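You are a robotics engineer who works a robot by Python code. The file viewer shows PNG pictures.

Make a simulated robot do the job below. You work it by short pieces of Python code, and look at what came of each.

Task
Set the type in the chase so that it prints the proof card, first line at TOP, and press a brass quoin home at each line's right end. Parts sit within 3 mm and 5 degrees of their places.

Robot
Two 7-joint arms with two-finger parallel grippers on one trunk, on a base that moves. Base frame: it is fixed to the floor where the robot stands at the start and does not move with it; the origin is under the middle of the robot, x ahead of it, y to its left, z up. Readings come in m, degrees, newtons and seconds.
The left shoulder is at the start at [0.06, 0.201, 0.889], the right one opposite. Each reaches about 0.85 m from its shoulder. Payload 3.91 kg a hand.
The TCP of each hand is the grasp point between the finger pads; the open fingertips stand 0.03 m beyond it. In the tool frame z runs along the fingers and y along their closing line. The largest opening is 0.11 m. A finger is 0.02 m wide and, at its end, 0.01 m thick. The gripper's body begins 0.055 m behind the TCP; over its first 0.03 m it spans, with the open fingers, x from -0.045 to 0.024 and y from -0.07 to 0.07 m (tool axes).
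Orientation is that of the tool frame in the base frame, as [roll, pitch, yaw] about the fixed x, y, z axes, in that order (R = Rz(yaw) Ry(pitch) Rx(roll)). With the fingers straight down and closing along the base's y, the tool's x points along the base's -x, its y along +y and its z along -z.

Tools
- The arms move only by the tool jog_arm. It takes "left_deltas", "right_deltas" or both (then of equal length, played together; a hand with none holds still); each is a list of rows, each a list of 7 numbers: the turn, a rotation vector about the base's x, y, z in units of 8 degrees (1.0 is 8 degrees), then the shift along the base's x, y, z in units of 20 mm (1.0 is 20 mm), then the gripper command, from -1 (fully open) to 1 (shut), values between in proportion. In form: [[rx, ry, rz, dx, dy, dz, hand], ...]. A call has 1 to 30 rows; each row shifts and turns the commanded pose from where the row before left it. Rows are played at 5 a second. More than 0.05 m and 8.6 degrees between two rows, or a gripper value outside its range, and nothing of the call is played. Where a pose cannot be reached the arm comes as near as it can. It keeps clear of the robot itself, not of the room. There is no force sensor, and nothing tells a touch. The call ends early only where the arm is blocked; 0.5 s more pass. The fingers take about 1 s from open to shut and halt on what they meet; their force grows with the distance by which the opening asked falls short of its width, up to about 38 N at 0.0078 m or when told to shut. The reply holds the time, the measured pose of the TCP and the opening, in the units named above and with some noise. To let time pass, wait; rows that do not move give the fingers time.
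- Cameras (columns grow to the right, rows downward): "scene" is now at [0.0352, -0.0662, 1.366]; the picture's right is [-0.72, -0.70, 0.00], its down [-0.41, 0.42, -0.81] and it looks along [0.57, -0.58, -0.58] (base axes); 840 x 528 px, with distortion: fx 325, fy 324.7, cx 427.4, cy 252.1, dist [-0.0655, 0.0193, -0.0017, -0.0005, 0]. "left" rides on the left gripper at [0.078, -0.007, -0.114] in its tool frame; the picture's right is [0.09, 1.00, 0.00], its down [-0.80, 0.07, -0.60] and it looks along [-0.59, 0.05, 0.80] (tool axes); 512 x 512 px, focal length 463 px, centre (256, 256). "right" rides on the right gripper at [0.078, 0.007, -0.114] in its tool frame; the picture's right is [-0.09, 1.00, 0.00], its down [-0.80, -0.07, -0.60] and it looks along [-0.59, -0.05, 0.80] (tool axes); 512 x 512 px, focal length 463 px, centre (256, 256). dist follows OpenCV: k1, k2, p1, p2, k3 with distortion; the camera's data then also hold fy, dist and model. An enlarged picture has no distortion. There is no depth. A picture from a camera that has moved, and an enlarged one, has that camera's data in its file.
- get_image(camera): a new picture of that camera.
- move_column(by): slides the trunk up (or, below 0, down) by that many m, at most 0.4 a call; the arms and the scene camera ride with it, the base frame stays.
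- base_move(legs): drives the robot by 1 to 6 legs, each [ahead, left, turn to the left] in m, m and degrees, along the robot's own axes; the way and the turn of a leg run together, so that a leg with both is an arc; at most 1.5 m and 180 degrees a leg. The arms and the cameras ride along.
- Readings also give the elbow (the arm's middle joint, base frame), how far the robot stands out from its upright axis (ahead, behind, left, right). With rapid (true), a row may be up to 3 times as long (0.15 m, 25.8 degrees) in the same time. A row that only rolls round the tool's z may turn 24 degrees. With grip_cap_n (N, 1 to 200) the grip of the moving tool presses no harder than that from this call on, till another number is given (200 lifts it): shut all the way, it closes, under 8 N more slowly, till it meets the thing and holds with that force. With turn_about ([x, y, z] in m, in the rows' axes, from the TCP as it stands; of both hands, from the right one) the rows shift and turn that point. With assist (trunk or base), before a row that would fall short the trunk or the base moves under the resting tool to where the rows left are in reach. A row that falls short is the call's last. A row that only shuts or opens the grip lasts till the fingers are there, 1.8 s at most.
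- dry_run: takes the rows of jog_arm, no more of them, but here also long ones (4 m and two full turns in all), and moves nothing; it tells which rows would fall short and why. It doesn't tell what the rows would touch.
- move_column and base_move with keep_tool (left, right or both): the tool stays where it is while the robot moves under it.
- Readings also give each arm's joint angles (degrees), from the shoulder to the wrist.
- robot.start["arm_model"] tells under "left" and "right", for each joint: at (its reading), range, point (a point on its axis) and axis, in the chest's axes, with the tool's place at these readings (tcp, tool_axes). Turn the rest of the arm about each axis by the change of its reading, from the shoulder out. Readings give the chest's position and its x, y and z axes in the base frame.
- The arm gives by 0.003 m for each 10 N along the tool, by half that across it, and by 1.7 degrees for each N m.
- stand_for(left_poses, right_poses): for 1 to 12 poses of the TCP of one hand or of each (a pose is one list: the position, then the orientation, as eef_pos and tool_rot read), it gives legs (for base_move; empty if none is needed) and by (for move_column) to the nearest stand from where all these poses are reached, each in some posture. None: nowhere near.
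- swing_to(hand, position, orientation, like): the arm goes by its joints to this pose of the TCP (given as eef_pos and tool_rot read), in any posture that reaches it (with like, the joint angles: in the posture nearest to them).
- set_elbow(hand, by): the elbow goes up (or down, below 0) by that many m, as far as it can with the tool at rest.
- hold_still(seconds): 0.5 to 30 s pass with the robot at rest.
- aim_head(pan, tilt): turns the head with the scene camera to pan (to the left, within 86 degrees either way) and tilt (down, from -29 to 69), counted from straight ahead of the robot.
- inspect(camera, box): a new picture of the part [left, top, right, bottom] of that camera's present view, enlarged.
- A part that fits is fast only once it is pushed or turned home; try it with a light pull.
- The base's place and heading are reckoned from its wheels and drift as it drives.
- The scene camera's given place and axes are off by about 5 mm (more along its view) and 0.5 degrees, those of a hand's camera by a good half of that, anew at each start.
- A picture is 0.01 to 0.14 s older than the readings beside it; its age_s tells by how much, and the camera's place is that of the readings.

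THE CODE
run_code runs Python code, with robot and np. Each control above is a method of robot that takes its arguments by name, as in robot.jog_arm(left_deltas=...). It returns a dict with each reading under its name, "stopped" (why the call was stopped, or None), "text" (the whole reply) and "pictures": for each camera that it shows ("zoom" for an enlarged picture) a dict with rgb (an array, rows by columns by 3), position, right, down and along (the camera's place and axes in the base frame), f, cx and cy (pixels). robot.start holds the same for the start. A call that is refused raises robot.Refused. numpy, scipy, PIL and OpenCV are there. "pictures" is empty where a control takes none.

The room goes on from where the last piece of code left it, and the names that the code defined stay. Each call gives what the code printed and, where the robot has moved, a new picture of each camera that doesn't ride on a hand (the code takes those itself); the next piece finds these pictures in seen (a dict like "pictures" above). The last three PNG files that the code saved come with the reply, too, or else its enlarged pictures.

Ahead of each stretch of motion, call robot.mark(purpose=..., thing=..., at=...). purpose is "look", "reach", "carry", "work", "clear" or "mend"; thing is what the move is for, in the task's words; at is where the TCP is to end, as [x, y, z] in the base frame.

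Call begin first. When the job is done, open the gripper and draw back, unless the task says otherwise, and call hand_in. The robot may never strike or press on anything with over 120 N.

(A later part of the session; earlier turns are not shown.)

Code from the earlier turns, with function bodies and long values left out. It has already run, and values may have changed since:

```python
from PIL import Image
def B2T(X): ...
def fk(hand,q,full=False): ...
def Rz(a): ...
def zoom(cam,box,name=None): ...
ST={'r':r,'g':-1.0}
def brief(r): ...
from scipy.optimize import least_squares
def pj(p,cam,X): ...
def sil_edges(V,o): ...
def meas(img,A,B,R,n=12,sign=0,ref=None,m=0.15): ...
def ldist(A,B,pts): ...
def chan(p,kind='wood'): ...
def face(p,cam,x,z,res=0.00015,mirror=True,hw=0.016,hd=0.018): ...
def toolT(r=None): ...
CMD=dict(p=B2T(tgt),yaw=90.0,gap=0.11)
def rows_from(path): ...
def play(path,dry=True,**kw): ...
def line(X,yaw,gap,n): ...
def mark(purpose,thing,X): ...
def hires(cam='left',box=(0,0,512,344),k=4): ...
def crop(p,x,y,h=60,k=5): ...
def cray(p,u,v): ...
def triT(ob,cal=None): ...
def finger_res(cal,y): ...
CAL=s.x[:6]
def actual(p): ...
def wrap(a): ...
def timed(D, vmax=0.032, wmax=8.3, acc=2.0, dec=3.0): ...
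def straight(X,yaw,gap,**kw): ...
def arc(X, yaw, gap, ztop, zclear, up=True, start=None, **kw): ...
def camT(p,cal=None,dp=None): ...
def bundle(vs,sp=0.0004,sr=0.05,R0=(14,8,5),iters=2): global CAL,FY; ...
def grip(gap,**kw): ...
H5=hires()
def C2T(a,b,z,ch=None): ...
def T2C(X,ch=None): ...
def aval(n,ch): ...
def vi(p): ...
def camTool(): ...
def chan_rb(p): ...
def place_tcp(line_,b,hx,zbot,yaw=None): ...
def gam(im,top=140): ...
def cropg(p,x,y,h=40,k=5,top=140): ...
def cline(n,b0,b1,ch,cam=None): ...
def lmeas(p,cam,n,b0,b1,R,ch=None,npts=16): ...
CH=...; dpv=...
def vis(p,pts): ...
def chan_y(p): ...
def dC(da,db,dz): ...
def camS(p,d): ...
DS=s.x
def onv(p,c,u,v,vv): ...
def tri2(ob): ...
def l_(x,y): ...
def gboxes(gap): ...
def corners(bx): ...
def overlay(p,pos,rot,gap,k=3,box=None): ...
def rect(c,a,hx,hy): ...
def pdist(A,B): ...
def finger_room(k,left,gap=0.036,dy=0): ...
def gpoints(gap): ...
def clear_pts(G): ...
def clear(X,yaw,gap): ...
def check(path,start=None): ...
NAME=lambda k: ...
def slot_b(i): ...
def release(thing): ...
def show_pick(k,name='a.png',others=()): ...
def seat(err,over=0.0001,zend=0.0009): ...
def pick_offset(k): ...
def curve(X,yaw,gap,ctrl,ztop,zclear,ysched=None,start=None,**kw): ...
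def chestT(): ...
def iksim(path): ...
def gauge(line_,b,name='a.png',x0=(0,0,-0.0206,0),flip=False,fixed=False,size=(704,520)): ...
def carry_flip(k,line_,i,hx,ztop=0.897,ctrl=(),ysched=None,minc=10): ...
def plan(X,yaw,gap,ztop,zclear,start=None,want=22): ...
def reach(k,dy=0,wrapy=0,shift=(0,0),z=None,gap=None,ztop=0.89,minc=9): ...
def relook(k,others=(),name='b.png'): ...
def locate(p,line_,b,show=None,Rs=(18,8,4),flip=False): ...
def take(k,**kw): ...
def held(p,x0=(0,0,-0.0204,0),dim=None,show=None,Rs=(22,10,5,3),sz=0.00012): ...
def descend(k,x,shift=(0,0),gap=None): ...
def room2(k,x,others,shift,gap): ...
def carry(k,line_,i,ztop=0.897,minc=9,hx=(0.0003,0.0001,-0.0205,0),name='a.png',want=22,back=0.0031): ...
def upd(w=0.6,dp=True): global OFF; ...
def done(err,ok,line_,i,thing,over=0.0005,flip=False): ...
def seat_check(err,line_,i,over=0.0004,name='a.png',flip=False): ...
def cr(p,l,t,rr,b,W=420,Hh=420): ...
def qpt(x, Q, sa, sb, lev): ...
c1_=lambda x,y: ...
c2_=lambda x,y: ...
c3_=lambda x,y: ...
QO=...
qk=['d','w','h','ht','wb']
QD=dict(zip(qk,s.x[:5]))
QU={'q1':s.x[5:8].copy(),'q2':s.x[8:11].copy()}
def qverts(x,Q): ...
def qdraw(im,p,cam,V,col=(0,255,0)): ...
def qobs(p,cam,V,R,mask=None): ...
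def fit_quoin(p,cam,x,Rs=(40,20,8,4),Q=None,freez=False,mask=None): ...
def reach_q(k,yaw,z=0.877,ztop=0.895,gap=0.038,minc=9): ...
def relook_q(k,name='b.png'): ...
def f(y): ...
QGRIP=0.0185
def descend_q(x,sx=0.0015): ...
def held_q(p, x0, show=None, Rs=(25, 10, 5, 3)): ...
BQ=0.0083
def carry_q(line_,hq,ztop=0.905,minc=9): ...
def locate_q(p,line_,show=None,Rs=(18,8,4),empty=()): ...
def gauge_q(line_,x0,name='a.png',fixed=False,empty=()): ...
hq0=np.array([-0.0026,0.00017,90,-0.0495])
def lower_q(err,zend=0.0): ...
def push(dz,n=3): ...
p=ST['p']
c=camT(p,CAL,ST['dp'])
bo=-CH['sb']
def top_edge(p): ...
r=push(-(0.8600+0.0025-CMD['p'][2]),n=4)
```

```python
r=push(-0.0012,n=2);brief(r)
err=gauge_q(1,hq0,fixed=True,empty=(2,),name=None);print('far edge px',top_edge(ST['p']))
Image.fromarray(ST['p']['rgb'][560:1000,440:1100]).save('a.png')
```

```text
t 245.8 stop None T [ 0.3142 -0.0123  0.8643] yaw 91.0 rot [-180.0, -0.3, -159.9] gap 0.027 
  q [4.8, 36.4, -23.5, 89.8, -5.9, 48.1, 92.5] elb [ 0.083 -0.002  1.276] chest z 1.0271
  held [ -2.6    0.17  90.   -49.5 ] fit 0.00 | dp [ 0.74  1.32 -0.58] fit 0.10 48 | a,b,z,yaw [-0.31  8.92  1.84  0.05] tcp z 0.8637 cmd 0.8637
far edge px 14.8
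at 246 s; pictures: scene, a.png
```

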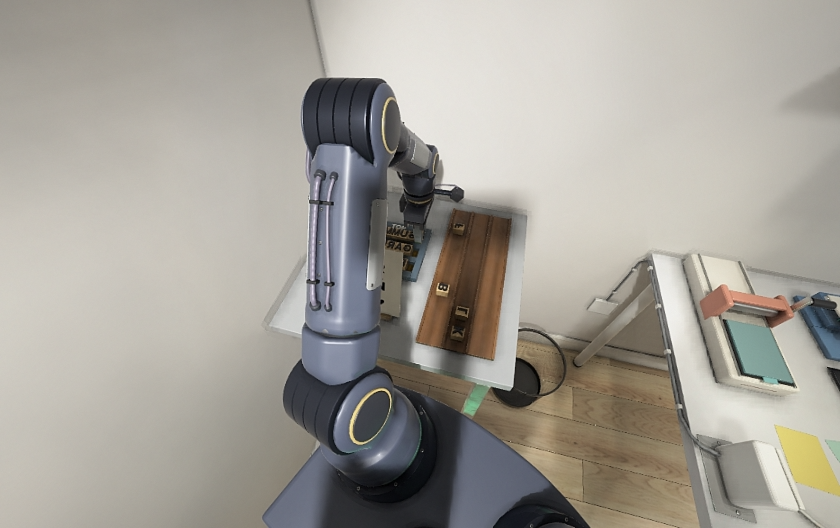

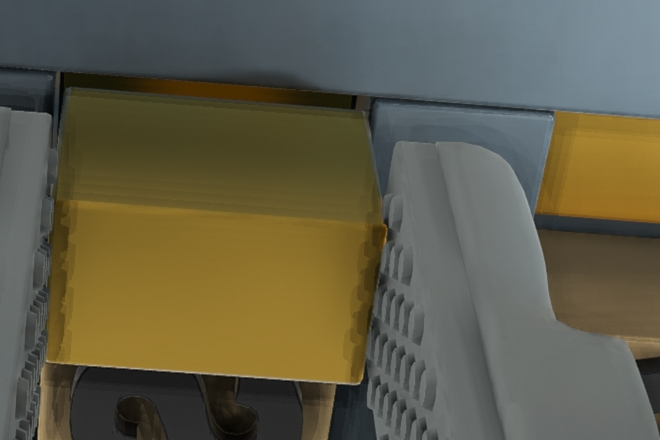

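```python
mark('mend','press brass quoin home again',toolT()[0]-[0,0,0.0037])
p0=CMD['p'];d=dC(0.0002,-0.0009,0)
r=play([(p0+d+[0,0,-dz],CMD['yaw'],CMD['gap']) for dz in (0.002,0.0045,0.007,0.0098,0.0098)],dry=False)
err=gauge_q(1,hq0,fixed=True,empty=(2,),name=None);print('far edge px',top_edge(ST['p']))
zc=toolT()[0][2]+ST['dp'][2]
mark('work','try brass quoin with a light pull',toolT()[0])
r=push(-(zc+0.0019-CMD['p'][2]),n=3)
err=gauge_q(1,hq0,fixed=True,empty=(2,),name=None);print('far edge px',top_edge(ST['p']))
Image.fromarray(ST['p']['rgb'][560:1000,440:1100]).save('a.png')
```

```text
held [ -2.6    0.17  90.   -49.5 ] fit 0.00 | dp [ 0.8  -0.55  1.96] fit 0.15 41 | a,b,z,yaw [-0.25  7.64 -2.12  0.09] tcp z 0.8598 cmd 0.8539
far edge px 14.8
  held [ -2.6    0.17  90.   -49.5 ] fit 0.00 | dp [0.69 1.13 1.41] fit 0.16 48 | a,b,z,yaw [ 0.46  8.6  -0.07  0.11] tcp z 0.8618 cmd 0.8617
far edge px 14.8
at 248 s; pictures: scene, a.png
```

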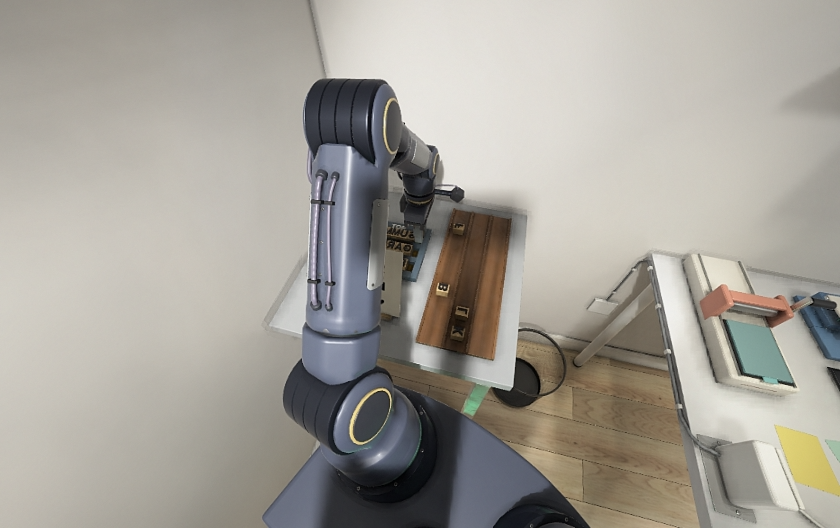

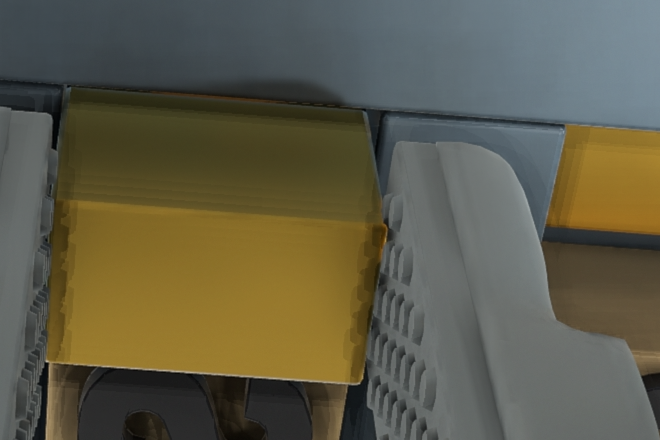

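```python
for nm,q,cz,tz,cmd in [('hover',[4.2,35.1,-23.5,89.5,-6.3,49.9,92.8],1.0283,0.8762,0.8764),('touch',[4.8,36.6,-23.4,89.8,-6.0,48.1,92.7],1.0283,0.8627,0.8621),('press4',[4.9,36.8,-23.3,89.6,-5.9,48.1,92.6],1.0275,0.8628,0.8581),('press8',[5.1,37.0,-23.2,89.4,-5.7,48.0,92.4],1.0267,0.8620,0.8536),('press10',[5.2,37.2,-23.2,89.4,-5.7,47.7,92.4],1.0267,0.8600,0.8496),('pull1',[4.9,36.8,-23.4,90.0,-5.8,47.6,92.5],1.0267,0.8600,0.8625),('pull2',[4.8,36.4,-23.5,89.8,-5.9,48.1,92.5],1.0271,0.8637,0.8637),('now',ST['r']['left_joint angles'],ST['r']['chest position'][2],0.8618,0.8617)]:
    x,R=fk('left',q);print(nm,(x*1e3).round(1),'fk-tcp %.1f'%((x[2]+1.027-tz)*1e3),'cmd-tcp %.1f'%((cmd-tz)*1e3),cz)
print(ST['r']['trunk travel left (down, up)'])
Image.fromarray(np.zeros((8,8,3),np.uint8)).save('a.png')
```

```text
hover [ 479.2  386.3 -150.5] fk-tcp 0.3 cmd-tcp 0.2 1.0283
touch [ 479.4  386.  -163.8] fk-tcp 0.5 cmd-tcp -0.6 1.0283
press4 [ 480.4  385.8 -164.6] fk-tcp -0.4 cmd-tcp -4.7 1.0275
press8 [ 481.4  386.2 -165.7] fk-tcp -0.7 cmd-tcp -8.4 1.0267
press10 [ 481.7  386.7 -167.4] fk-tcp -0.4 cmd-tcp -10.4 1.0267
pull1 [ 479.2  385.6 -166.3] fk-tcp 0.7 cmd-tcp 2.5 1.0267
pull2 [ 479.4  387.  -162.4] fk-tcp 0.9 cmd-tcp 0.0 1.0271
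now [ 479.9  386.7 -164.7] fk-tcp 0.5 cmd-tcp -0.1 1.0273
[-0.471, 0.119]
at 248 s; pictures: a.png
```

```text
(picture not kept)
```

```python
def goz(z,n,hold=0,d=np.zeros(3)):
    p0=CMD['p'];path=[(p0+d+[0,0,(z-p0[2])*(i+1)/n],CMD['yaw'],CMD['gap']) for i in range(n)]
    return play(path+[path[-1]]*hold,dry=False)
mark('mend','press brass quoin home again',toolT()[0]-[0,0,0.002])
r=goz(0.8488,5,2,dC(-0.0003,-0.0005,0))
err=gauge_q(1,hq0,fixed=True,empty=(2,),name=None);print('far edge px',top_edge(ST['p']),r['left_finger_gap'],r['clock'])
zc=toolT()[0][2]+ST['dp'][2]
mark('work','try brass quoin with a light pull',toolT()[0])
r=goz(zc+0.0019,4,2)
err=gauge_q(1,hq0,fixed=True,empty=(2,),name=None);print('far edge px',top_edge(ST['p']),r['left_finger_gap'],r['clock'])
Image.fromarray(ST['p']['rgb'][560:1000,440:1100]).save('a.png')
```

```text
held [ -2.6    0.17  90.   -49.5 ] fit 0.00 | dp [-0.08  0.47 -0.15] fit 0.18 47 | a,b,z,yaw [ 0.56  7.8  -2.32  0.12] tcp z 0.8596 cmd 0.8488
far edge px 16.0 0.027 249.4
  held [ -2.6    0.17  90.   -49.5 ] fit 0.00 | dp [-0.97 -0.4  -0.22] fit 0.36 44 | a,b,z,yaw [ 0.04  8.27 -0.    0.03] tcp z 0.8619 cmd 0.8615
far edge px 16.0 0.027 250.7
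at 251 s; pictures: scene, a.png
```

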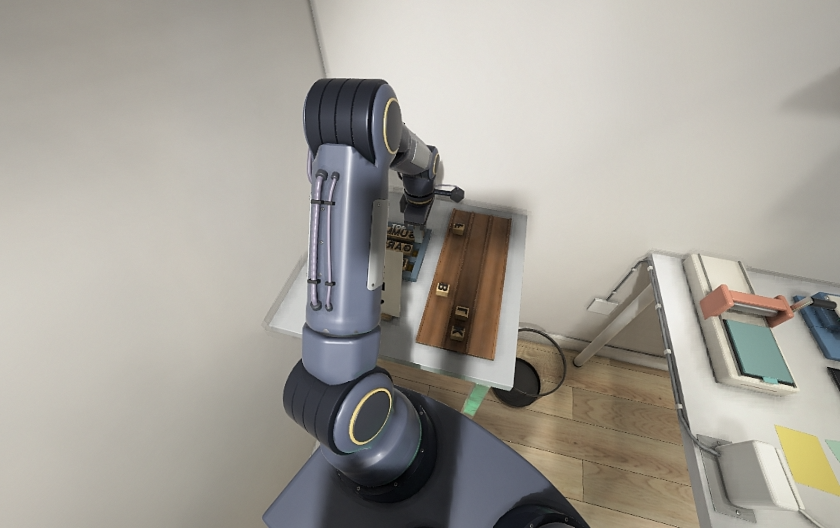

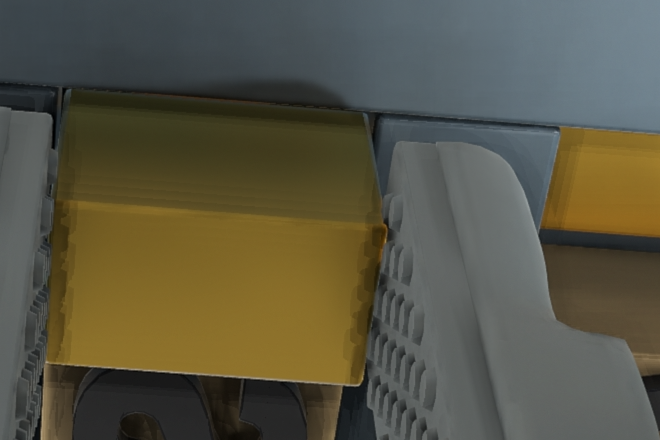

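```python
mark('work','press brass quoin home',toolT()[0]-[0,0,0.002])
p0=CMD['p'];d=dC(0,-0.0003,0)
r=play([(p0+d+[0,0,z-p0[2]],CMD['yaw'],CMD['gap']) for z in (0.858,0.854,0.851,0.851,0.851,0.855,0.859)],dry=False)
release('brass quoin')
r=ST['r'];brief(r)
err=gauge_q(1,hq0,fixed=True,empty=(2,),name=None);HR1=ST['p'];HR1['dp']=ST['dp'].copy()
Image.fromarray(gam(HR1['rgb'][400:1040,150:1300],220)).save('a.png')
OFF=np.array([0.0,0.0052,0.0002])
reach_q('q2',90+QU['q2'][2]);xq=relook_q('q2');HQ2=ST['p']
SQ5=zoom('scene',[365,205,455,262],'c.png')
```

```text
t 253.4 stop None T [ 0.3143 -0.0114  0.8595] yaw 91.0 rot [180.0, -0.2, -159.9] gap 0.0363 
  q [4.6, 37.1, -23.8, 89.7, -5.5, 47.7, 92.4] elb [ 0.082 -0.007  1.275] chest z 1.0269
  held [ -2.6    0.17  90.   -49.5 ] fit 0.00 | dp [ 1.16 -1.05  0.03] fit 0.20 36 | a,b,z,yaw [ 0.19  7.54 -2.35  0.04] tcp z 0.8595 cmd 0.8590
q2 rows 11 clear [114.  39.  14.]
every row is in reach (array([ 29.,  48., -29.,  53.,   8.,  68., 101.]), np.float64(0.0), array([0.127, 0.072, 1.199]))
t 256.8 stop None T [0.3807 0.2096 0.8763] yaw 129.6 rot [179.6, 0.0, -121.3] gap 0.0386 
  q [29.5, 47.6, -29.9, 53.2, 9.1, 68.3, 100.6] elb [0.124 0.07  1.2  ] chest z 1.0269
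q2 [ 0.383   0.2114 39.7073  0.8074] fit 1.60
at 257 s; pictures: scene, a.png, b.png, c.png
```

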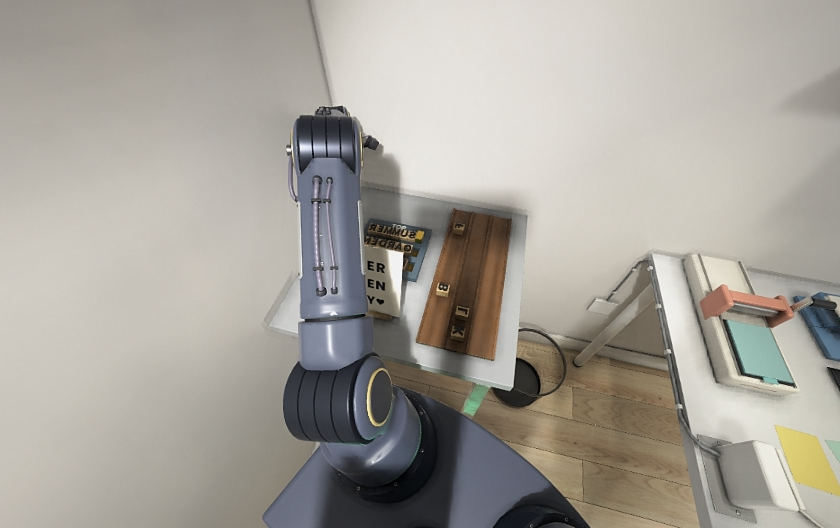

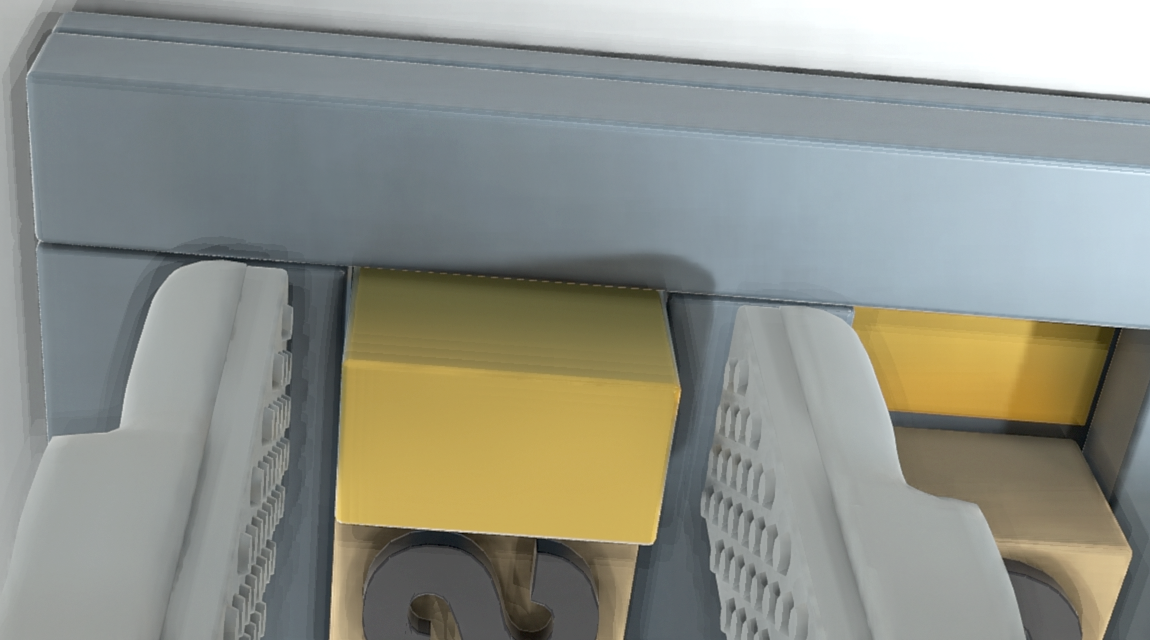

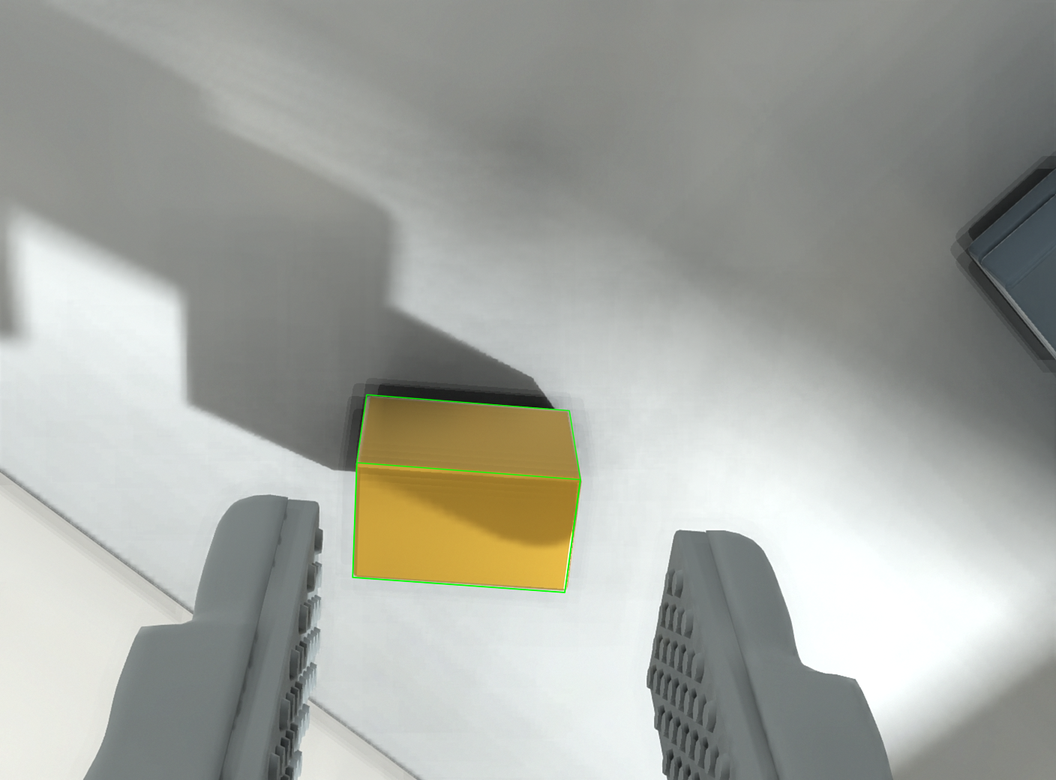

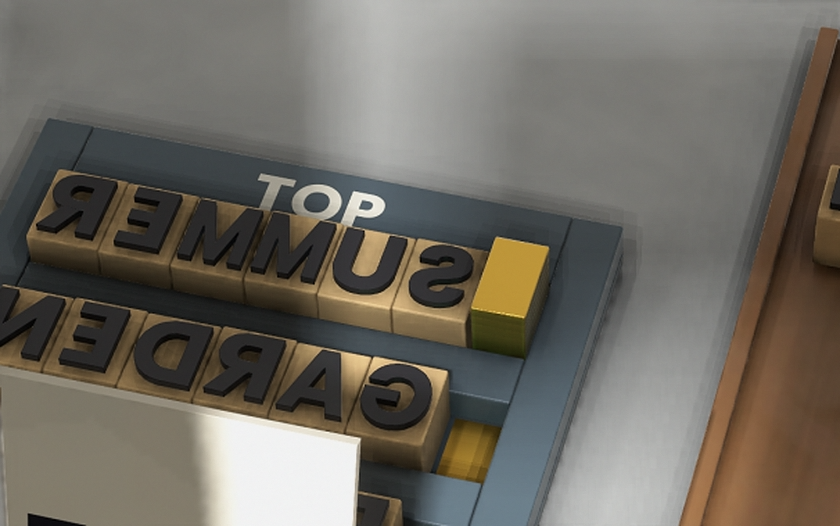

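```python
Image.fromarray(np.hstack([crop(dict(rgb=gam(SQ5['rgb'],220)),510,296,75,7),crop(dict(rgb=gam(SQ5['rgb'],220)),430,330,75,7)[:, :525]])).save('a.png')
```

```text
at 257 s; pictures: a.png
```

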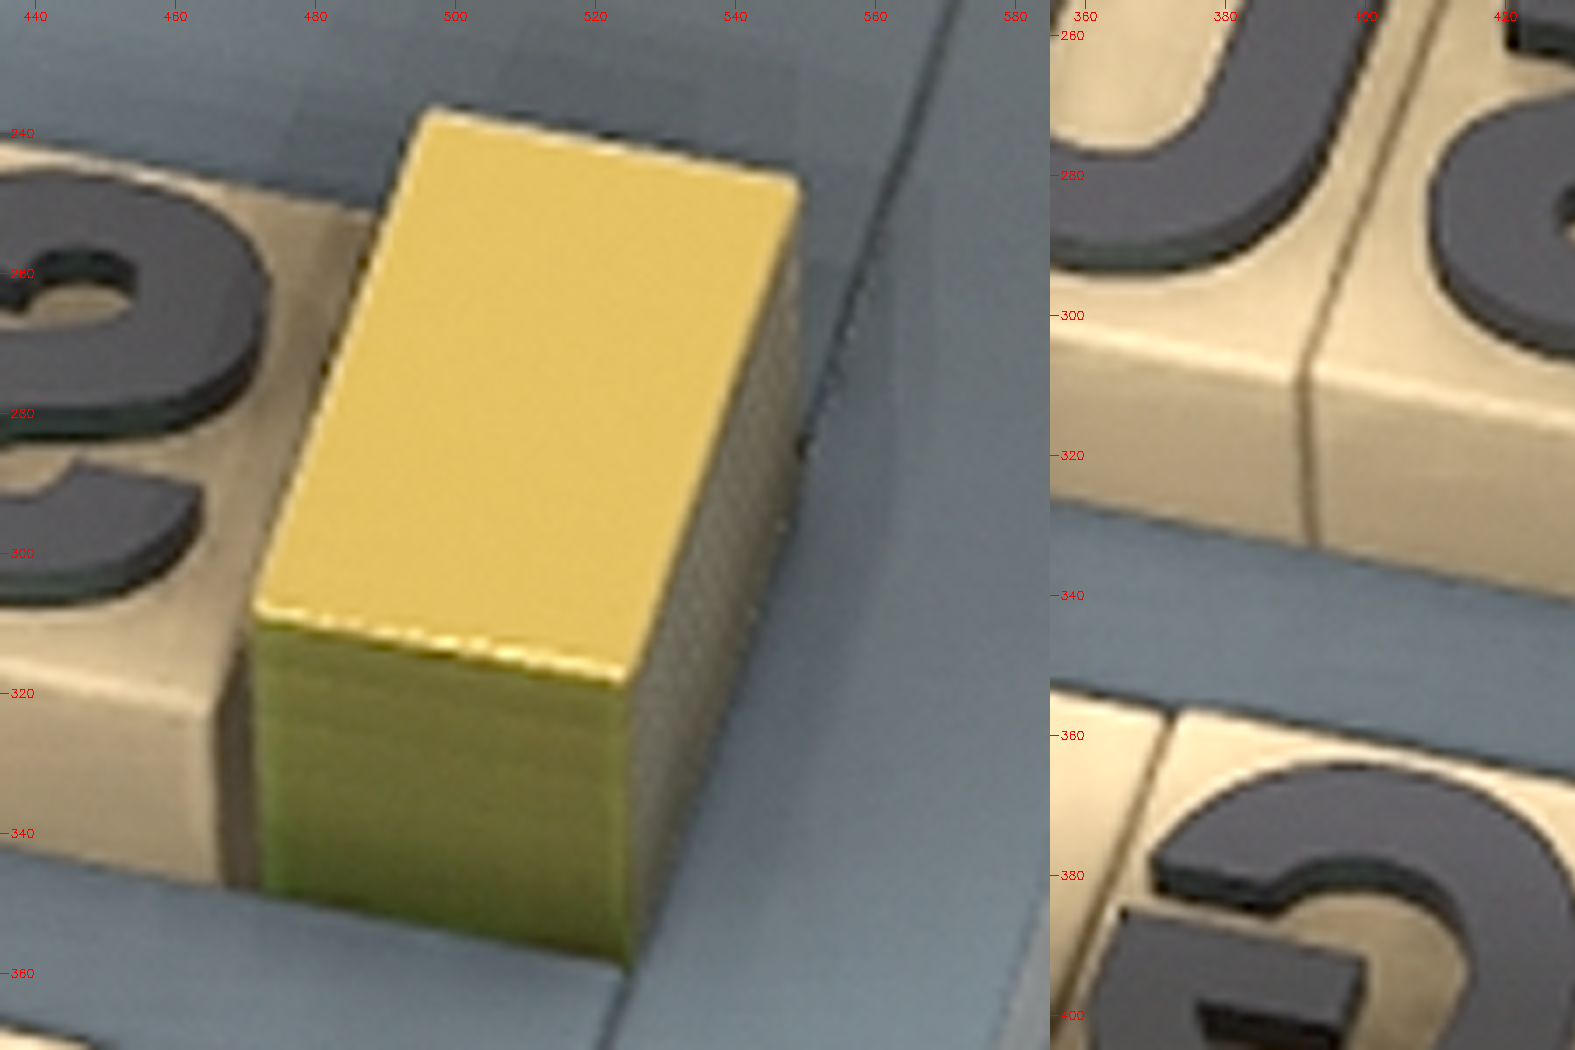

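```python
ZT=0.8064;QD.update(d=0.0272,w=0.0153,h=0.0277);ZQ=0.8525
xq,ob,e=fit_quoin(HQ2,camT(HQ2,CAL),np.r_[xq[:3],ZT],Rs=(8,4));print(xq,e)
descend_q(xq,sx=0.001);r=grip(QGRIP);print(r['left_finger_gap'])
p=hires(box=(96,0,448,260));im=p['rgb'].copy();hq,e,n=held_q(p,(-0.001,0.00015,90,ZT-toolT()[0][2]),show=im);print(hq,e,n)
Image.fromarray(im[450:1000,380:950]).save('b.png')
assert 0.0255<r['left_finger_gap']<0.0285 and abs(hq[0])<0.004
def carry_q(line_,hq,ztop=0.905,minc=9):
    yw=90+CH['yaw'];X=C2T((2-line_)*CH['pitch'],BQ-0.0008,CH['zr']+0.005)-Rz(yw+180)@np.array([hq[0],hq[1],hq[3]])
    path,c=plan(X-OFF,yw,QGRIP,ztop,(0.894,0.898));print('rows',len(path),'clear',c);assert c.min()>=minc
    mark('carry','brass quoin to line %d'%line_,X-[0,0,0.015]);r=play(path);brief(r)
carry_q(2,hq);err=gauge_q(2,hq,empty=(3,))
```

```text
[ 0.3826  0.2117 39.9906  0.8063] 0.33628939096703636
t 258.0 stop None T [0.3841 0.2124 0.8521] yaw 129.7 rot [179.6, 0.0, -121.2] gap 0.0386 
  q [30.8, 50.2, -29.4, 52.3, 9.8, 66.5, 100.3] elb [0.133 0.073 1.184] chest z 1.0272
0.0272
[-0.0012  0.0002 88.8541 -0.0486] 0.6055444761692945 [10, 10, 10, 10]
rows 13 clear [69. 36. 12.]
t 262.4 stop None T [ 0.2684 -0.0099  0.8767] yaw 90.8 rot [179.9, -0.2, -160.1] gap 0.0272 
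  q [1.2, 29.4, -25.6, 100.2, -8.3, 45.1, 94.3] elb [0.045 0.005 1.301] chest z 1.0279
  held [ -2.25  -0.21  88.66 -50.25] fit 1.30 | dp [ 1.26 -0.72  0.02] fit 0.13 50 | a,b,z,yaw [-0.11  9.8  14.09 -1.46] tcp z 0.8767 cmd 0.8758
at 262 s; pictures: scene, b.png, a.png
```

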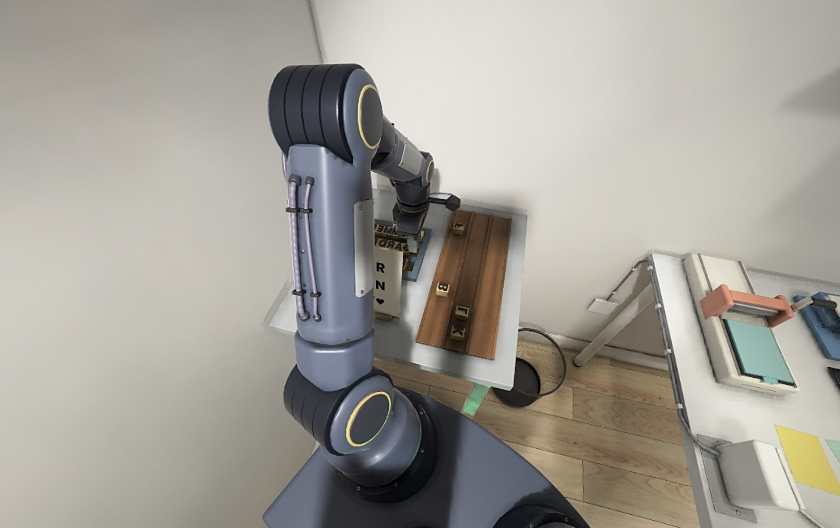

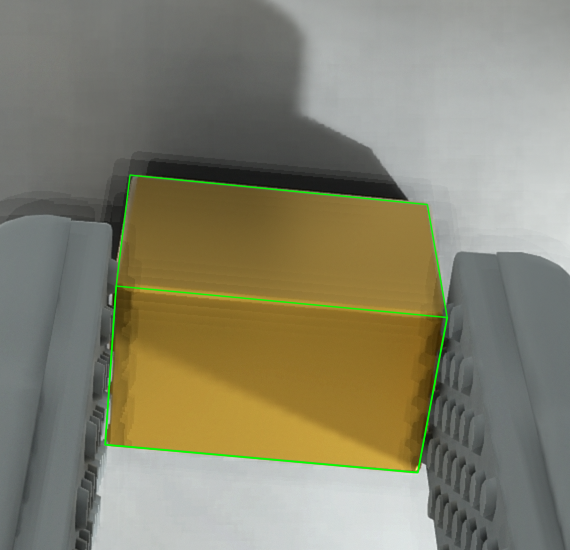

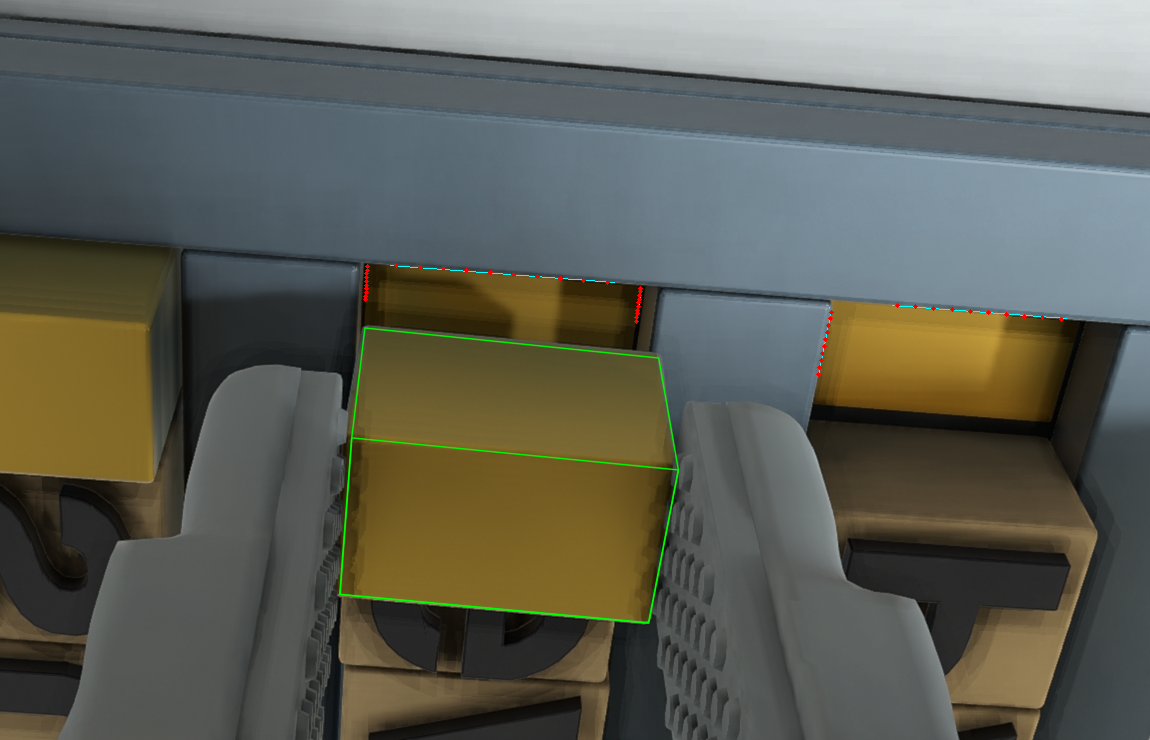

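```python
hq0=np.array([-0.0014,0.0001,89.1,-0.0486]);BQ=0.008
err=gauge_q(2,hq0,fixed=True,empty=(3,),name=None)
r=lower_q(err,zend=0.0);err=gauge_q(2,hq0,fixed=True,empty=(3,),name=None);print('far edge px',top_edge(ST['p']))
assert abs(err[0])<0.001 and err[2]<0.003
zc=toolT()[0][2]+ST['dp'][2]
mark('work','press brass quoin home',toolT()[0]-[0,0,0.001])
r=goz(zc-0.0095,4,2)
err=gauge_q(2,hq0,fixed=True,empty=(3,),name=None);print('far edge px',top_edge(ST['p']),r['left_finger_gap'])
zc=toolT()[0][2]+ST['dp'][2]
mark('work','try brass quoin with a light pull',toolT()[0])
r=goz(zc+0.0015,3,2)
err=gauge_q(2,hq0,fixed=True,empty=(3,));print('far edge px',top_edge(ST['p']),r['left_finger_gap'])
```

```text
held [ -1.4   0.1  89.1 -48.6] fit 0.00 | dp [ 1.26 -0.72  0.01] fit 0.11 50 | a,b,z,yaw [ 0.2   8.95 15.74 -1.01] tcp z 0.8767 cmd 0.8758
  held [ -1.4   0.1  89.1 -48.6] fit 0.00 | dp [ 0.88 -0.4   0.19] fit 0.20 39 | a,b,z,yaw [0.35 7.21 1.42 0.07] tcp z 0.8624 cmd 0.8600
far edge px -0.8
  held [ -1.4   0.1  89.1 -48.6] fit 0.00 | dp [0.85 0.45 1.23] fit 0.16 39 | a,b,z,yaw [0.23 7.   0.76 0.01] tcp z 0.8617 cmd 0.8529
far edge px 6.3 0.0272
  held [ -1.4   0.1  89.1 -48.6] fit 0.00 | dp [ 0.48 -0.7   2.26] fit 0.14 39 | a,b,z,yaw [0.2  6.33 3.98 0.11] tcp z 0.8650 cmd 0.8632
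far edge px 6.2 0.0272
at 266 s; pictures: scene, a.png
```

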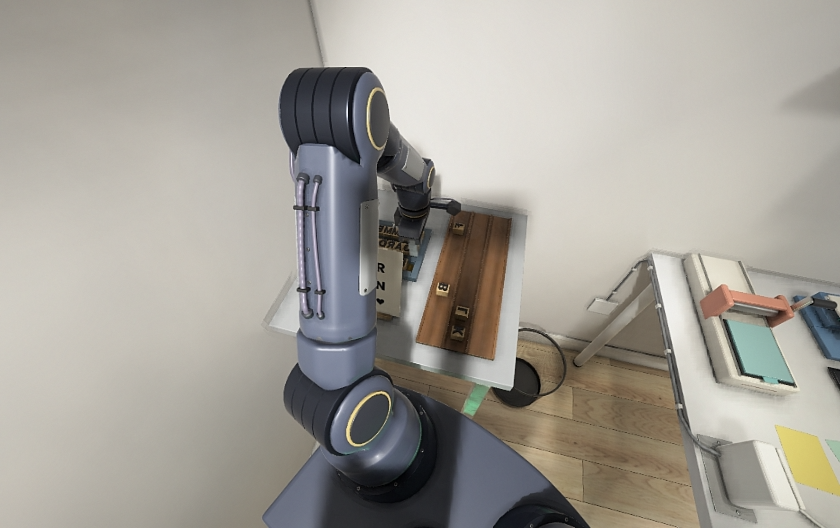

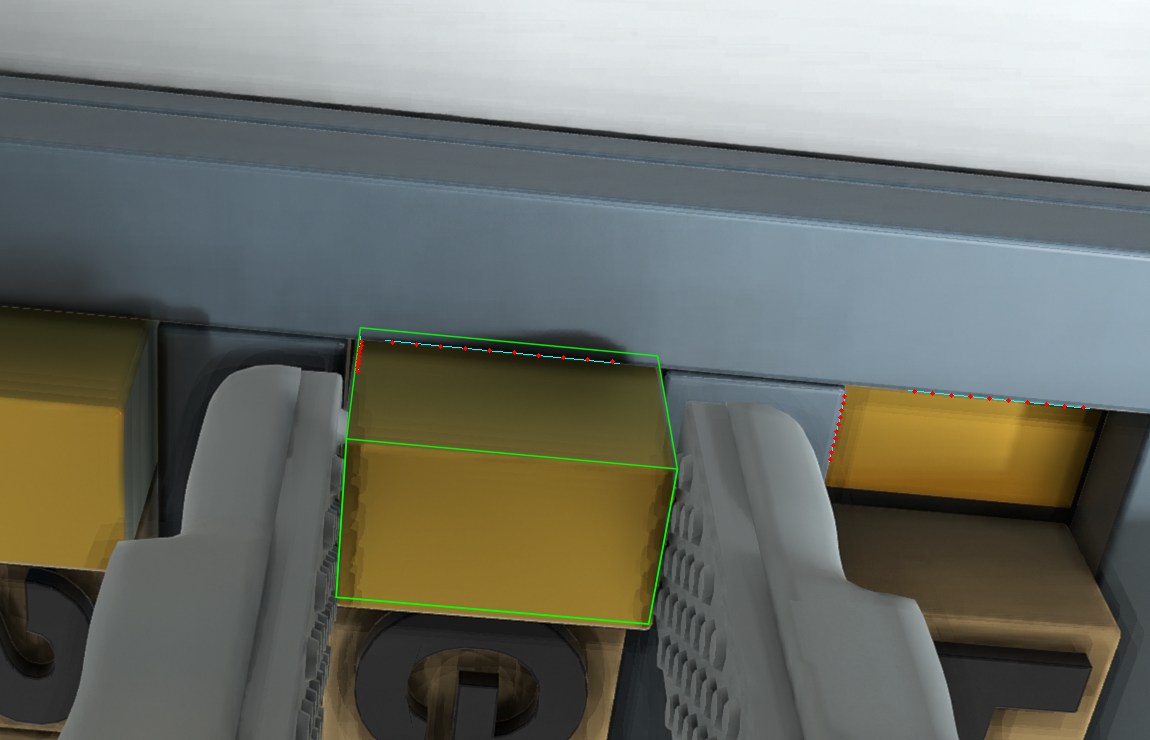

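```python
ob2=qobs(HQ2,camT(HQ2,CAL),qverts(xq,QD),5)
def f(y):
    Q=dict(zip(qk,y[:5]));zt=y[14];xs=[np.r_[y[5:8],zt],np.r_[y[8:11],zt]];o=[]
    for i,p,uv,sa,sb,lev in QO:
        c=camT(p,CAL,dpv[2]) if p is H5 else camS(p,DS+np.r_[y[11:14],0,0,0])
        o.append(pj(p,c,qpt(xs[i],Q,sa,sb,lev))[0]-uv)
    Pp=pj(HQ2,camT(HQ2,CAL,np.r_[y[15:18],0,0,0]),qverts(xs[1],Q))
    o+=[ldist(Pp[a],Pp[b],pts)/3 for (a,b),pts in ob2]
    return np.r_[np.concatenate(o),y[11:14]/0.0015,y[15:18]/0.0008]
s=least_squares(f,[0.0275,0.0155,0.028,0.006,0.008,*QU['q1'],*xq[:3],0,0,0,0.805,0,0,0],x_scale='jac',loss='soft_l1')
sd=np.sqrt(np.diag(np.linalg.inv(s.jac.T@s.jac)))
print({k:round(v*1e3,2) for k,v in zip(qk,s.x[:5])},'q1',s.x[5:8],'table',s.x[14],'sd',(sd[[0,2,14]]*1e3).round(2),s.x[11:14],s.x[15:])
FITQ=s.x.copy()
p=HQ2;c=camT(p,CAL);bo=CH['Lc']+CH['sb']
for z in (CH['zr'],CH['zf'],0.8064,0.8024): print(round(z,4),pj(p,c,C2T(aval('of',CH),bo,z))[0].round(1))
Image.fromarray(np.hstack([cropg(HQ2,1330,330,70,5,top=220),cropg(HR1,215,435,70,5,top=220)])).save('a.png')
```

```text
{'d': np.float64(27.37), 'w': np.float64(15.44), 'h': np.float64(27.95), 'ht': np.float64(6.18), 'wb': np.float64(8.15)} q1 [0.0339 0.1017 5.3034] table 0.8037314426152822 sd [0.17 0.45 1.12] [ 0.001  -0.0013  0.0002] [-0.0002  0.0008 -0.0001]
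0.8223 [1338.   387.5]
0.8124 [1304.9  353.9]
0.8064 [1286.5  335.2]
0.8024 [1274.8  323.2]
at 266 s; pictures: a.png
```

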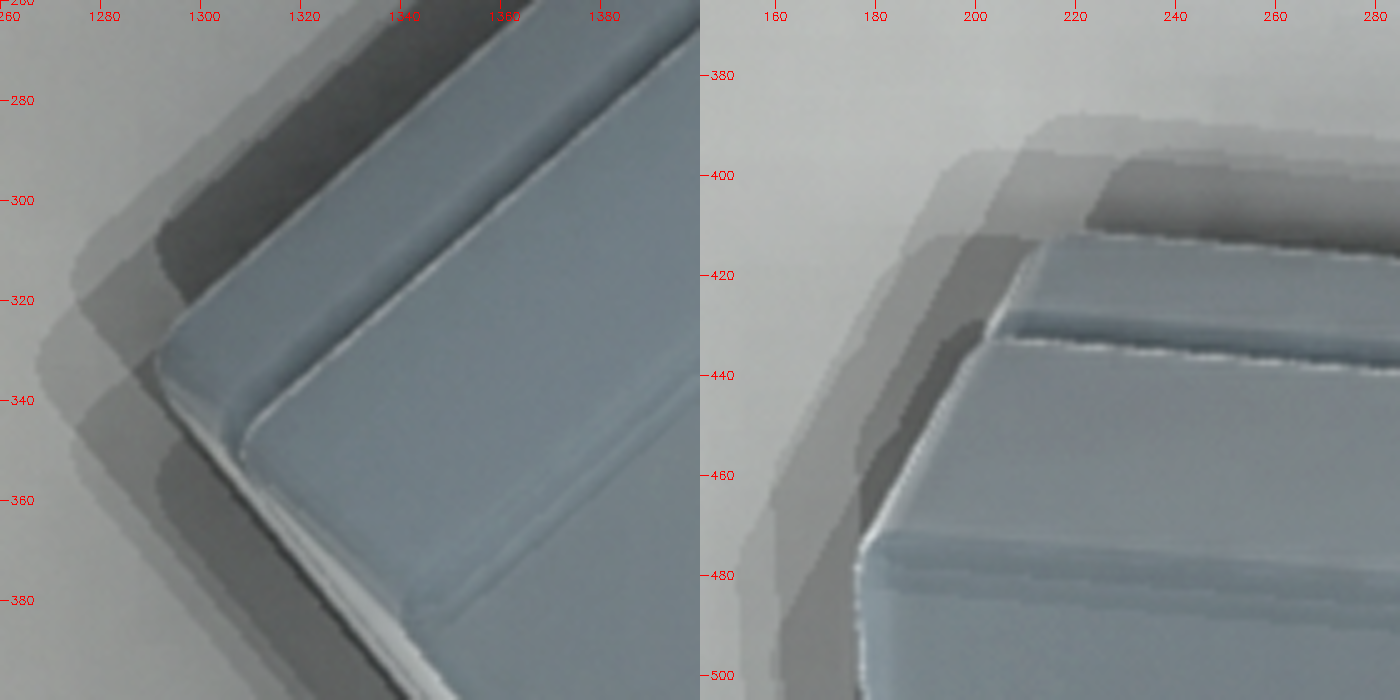

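```python
QD.update(dict(zip(qk,FITQ[:5])));ZT=0.8042;QU['q1']=FITQ[5:8].copy();ZQ=0.8515
mark('work','press brass quoin home',toolT()[0]-[0,0,0.003])
p0=CMD['p'];d=dC(-0.0002,0.0006,0)
r=play([(p0+d+[0,0,z-p0[2]],CMD['yaw'],CMD['gap']) for z in (0.860,0.856,0.8525,0.8525,0.856,0.8595)],dry=False)
release('brass quoin');brief(ST['r'])
err=gauge_q(2,hq0,fixed=True,empty=(3,),name='a.png')
from scipy.interpolate import CubicSpline,PchipInterpolator
def via(W,start=None,**kw):
    # smooth way through waypoints (u,v,z,yaw,gap), commanded frame
    st=start or (CMD['p'],CMD['yaw'],CMD['gap'])
    W=np.array([np.r_[st[0],st[1],st[2]]]+[np.array(w,float)-np.r_[OFF,0,0] for w in W])
    s=np.r_[0,np.cumsum(np.sqrt(np.linalg.norm(np.diff(W[:,:3],axis=0),axis=1)))]
    return timed(PchipInterpolator(s,W)(np.linspace(0,s[-1],400)),**kw)
u1,v1=QU['q1'][:2];cur=CMD['p']+OFF
WA=[(cur[0],cur[1],0.885,91,0.036),(0.22,-0.09,0.895,91,0.038),(0.12,-0.125,0.895,91,0.038),(0.03,-0.08,0.895,91,0.038),(0.015,0.02,0.893,93,0.038),(u1,v1,0.885,95.3,0.038),(u1,v1,0.875,95.3,0.038)]
WB=[(cur[0],cur[1],0.90,91,0.036),(0.25,0.02,1.0,91,0.038),(0.15,0.06,1.055,92,0.038),(0.06,0.095,1.02,94,0.038),(u1,v1,0.93,95.3,0.038),(u1,v1,0.875,95.3,0.038)]
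for W in (WA,WB):
    path=via(W);print(len(path),check(path),robot.dry_run(left_deltas=rows_from(path[:30]))['text'])
    for o in iksim(path)[2::3]: print('   ',o)
```

```text
t 268.5 stop None T [ 0.269  -0.0131  0.8591] yaw 91.8 rot [179.8, -0.2, -159.1] gap 0.0361 
  q [1.8, 31.7, -25.7, 100.6, -7.3, 42.6, 94.7] elb [0.057 0.001 1.294] chest z 1.0262
  held [ -1.4   0.1  89.1 -48.6] fit 0.00 | dp [ 0.35  2.46 -2.55] fit 0.22 30 | a,b,z,yaw [-0.22  8.97 -4.42  0.06] tcp z 0.8566 cmd 0.8595
19 [ 24. 183. 116.] every row is in reach
    (array([ -6.,  27., -27., 103., -10.,  46., 101.]), np.float64(0.0), array([ 0.031, -0.006,  1.314]))
    (array([-20.,  24., -28., 116., -14.,  42., 117.]), np.float64(0.0), array([-0.003, -0.02 ,  1.333]))
    (array([-33.,  15., -31., 133., -21.,  37., 132.]), np.float64(0.0), array([-0.051,  0.003,  1.349]))
    (array([-35.,  -2., -37., 147., -35.,  39., 139.]), np.float64(0.0), array([-0.11 ,  0.086,  1.341]))
    (array([-24., -18., -50., 147., -47.,  46., 122.]), np.float64(0.0), array([-0.182,  0.143,  1.313]))
    (array([-25., -16., -69., 139., -47.,  42., 105.]), np.float64(0.0), array([-0.172,  0.139,  1.317]))
19 [ 24. 183. 116.] every row is in reach
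    (array([ -3.,  24., -27.,  98., -10.,  53.,  96.]), np.float64(0.0), array([0.021, 0.012, 1.318]))
    (array([ -6.,  12., -29.,  96., -14.,  66.,  95.]), np.float64(0.0), array([-0.041,  0.043,  1.339]))
    (array([ -9.,  -6., -28., 105., -23.,  75.,  99.]), np.float64(0.0), array([-0.133,  0.093,  1.34 ]))
    (array([ -7., -22., -27., 119., -30.,  76., 101.]), np.float64(0.0), array([-0.221,  0.127,  1.315]))
    (array([ -3., -24., -37., 133., -37.,  61., 100.]), np.float64(0.0), array([-0.235,  0.123,  1.313]))
    (array([ -6.,  -9., -55., 139., -36.,  36.,  94.]), np.float64(0.0), array([-0.149,  0.098,  1.338]))
at 269 s; pictures: scene, a.png
```

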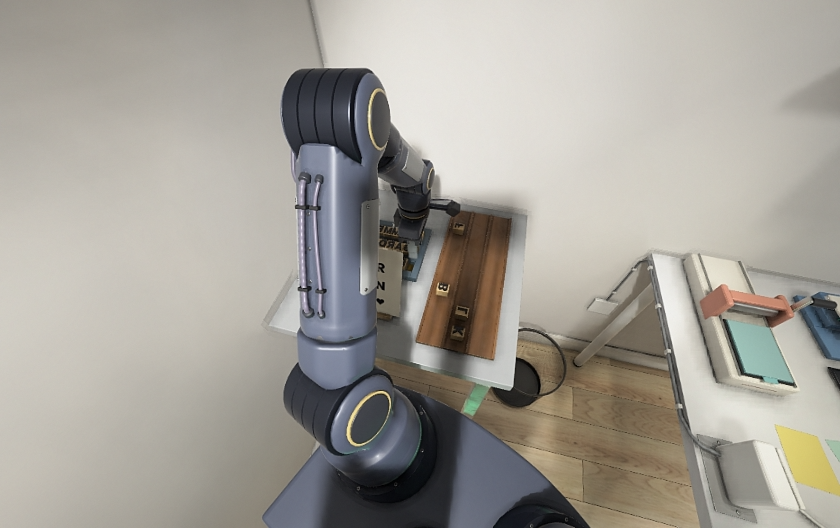

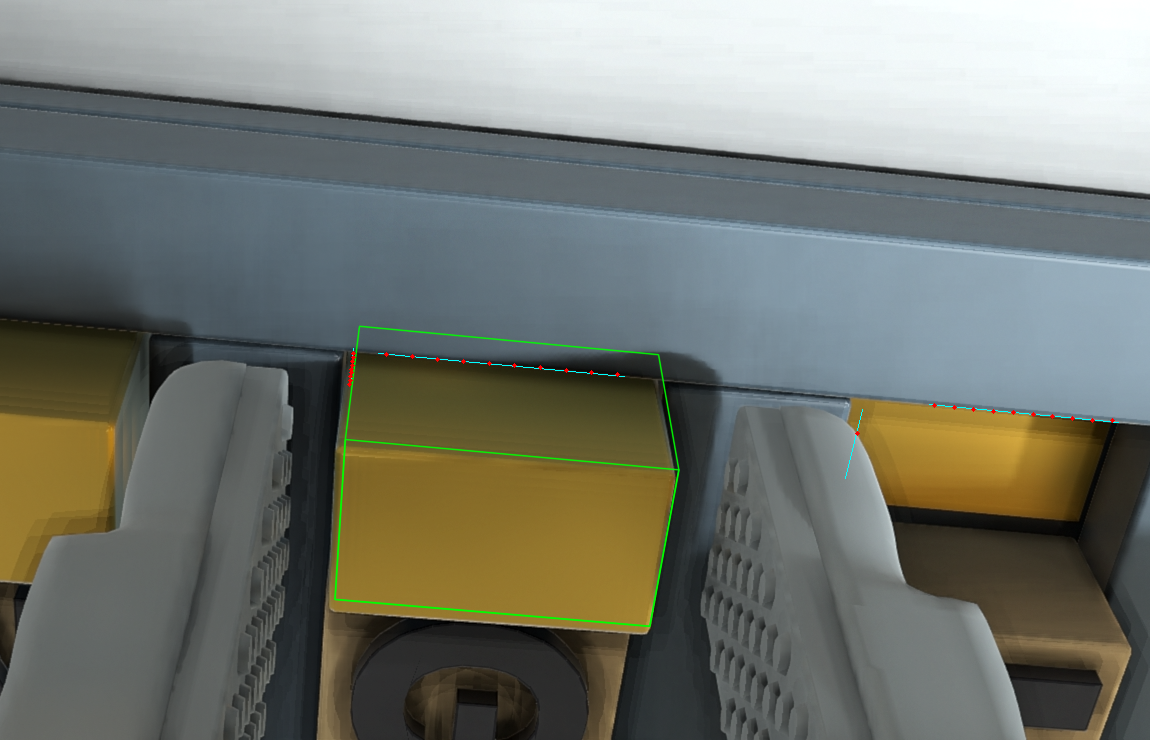

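```python
path=via(WB,vmax=0.028);print(len(path),check(path))
k=int(np.argmax([q[0][2] for q in path]))+1
mark('reach','brass quoin',[u1,v1,ZQ])
r=play(path[:k]);brief(r)
assert B2T(r['left_elbow'])[1]<0.15
r=play(path[k:]);brief(r)
xq=relook_q('q1');HQ3=ST['p']
```

```text
22 [ 24. 183. 116.]
t 271.2 stop None T [0.1501 0.0589 1.0525] yaw 91.9 rot [-179.8, 0.1, -159.0] gap 0.0371 
  q [-8.1, -8.8, -26.6, 107.3, -23.9, 75.1, 99.6] elb [-0.148  0.098  1.338] chest z 1.0261
t 273.6 stop None T [0.033  0.1014 0.8754] yaw 95.2 rot [179.6, -0.1, -155.7] gap 0.0371 
  q [0.4, -5.5, -50.8, 138.6, -31.5, 33.1, 89.4] elb [-0.132  0.089  1.344] chest z 1.0261
q1 [0.0344 0.1005 5.416  0.8042] fit 0.25
at 274 s; pictures: scene, b.png
```

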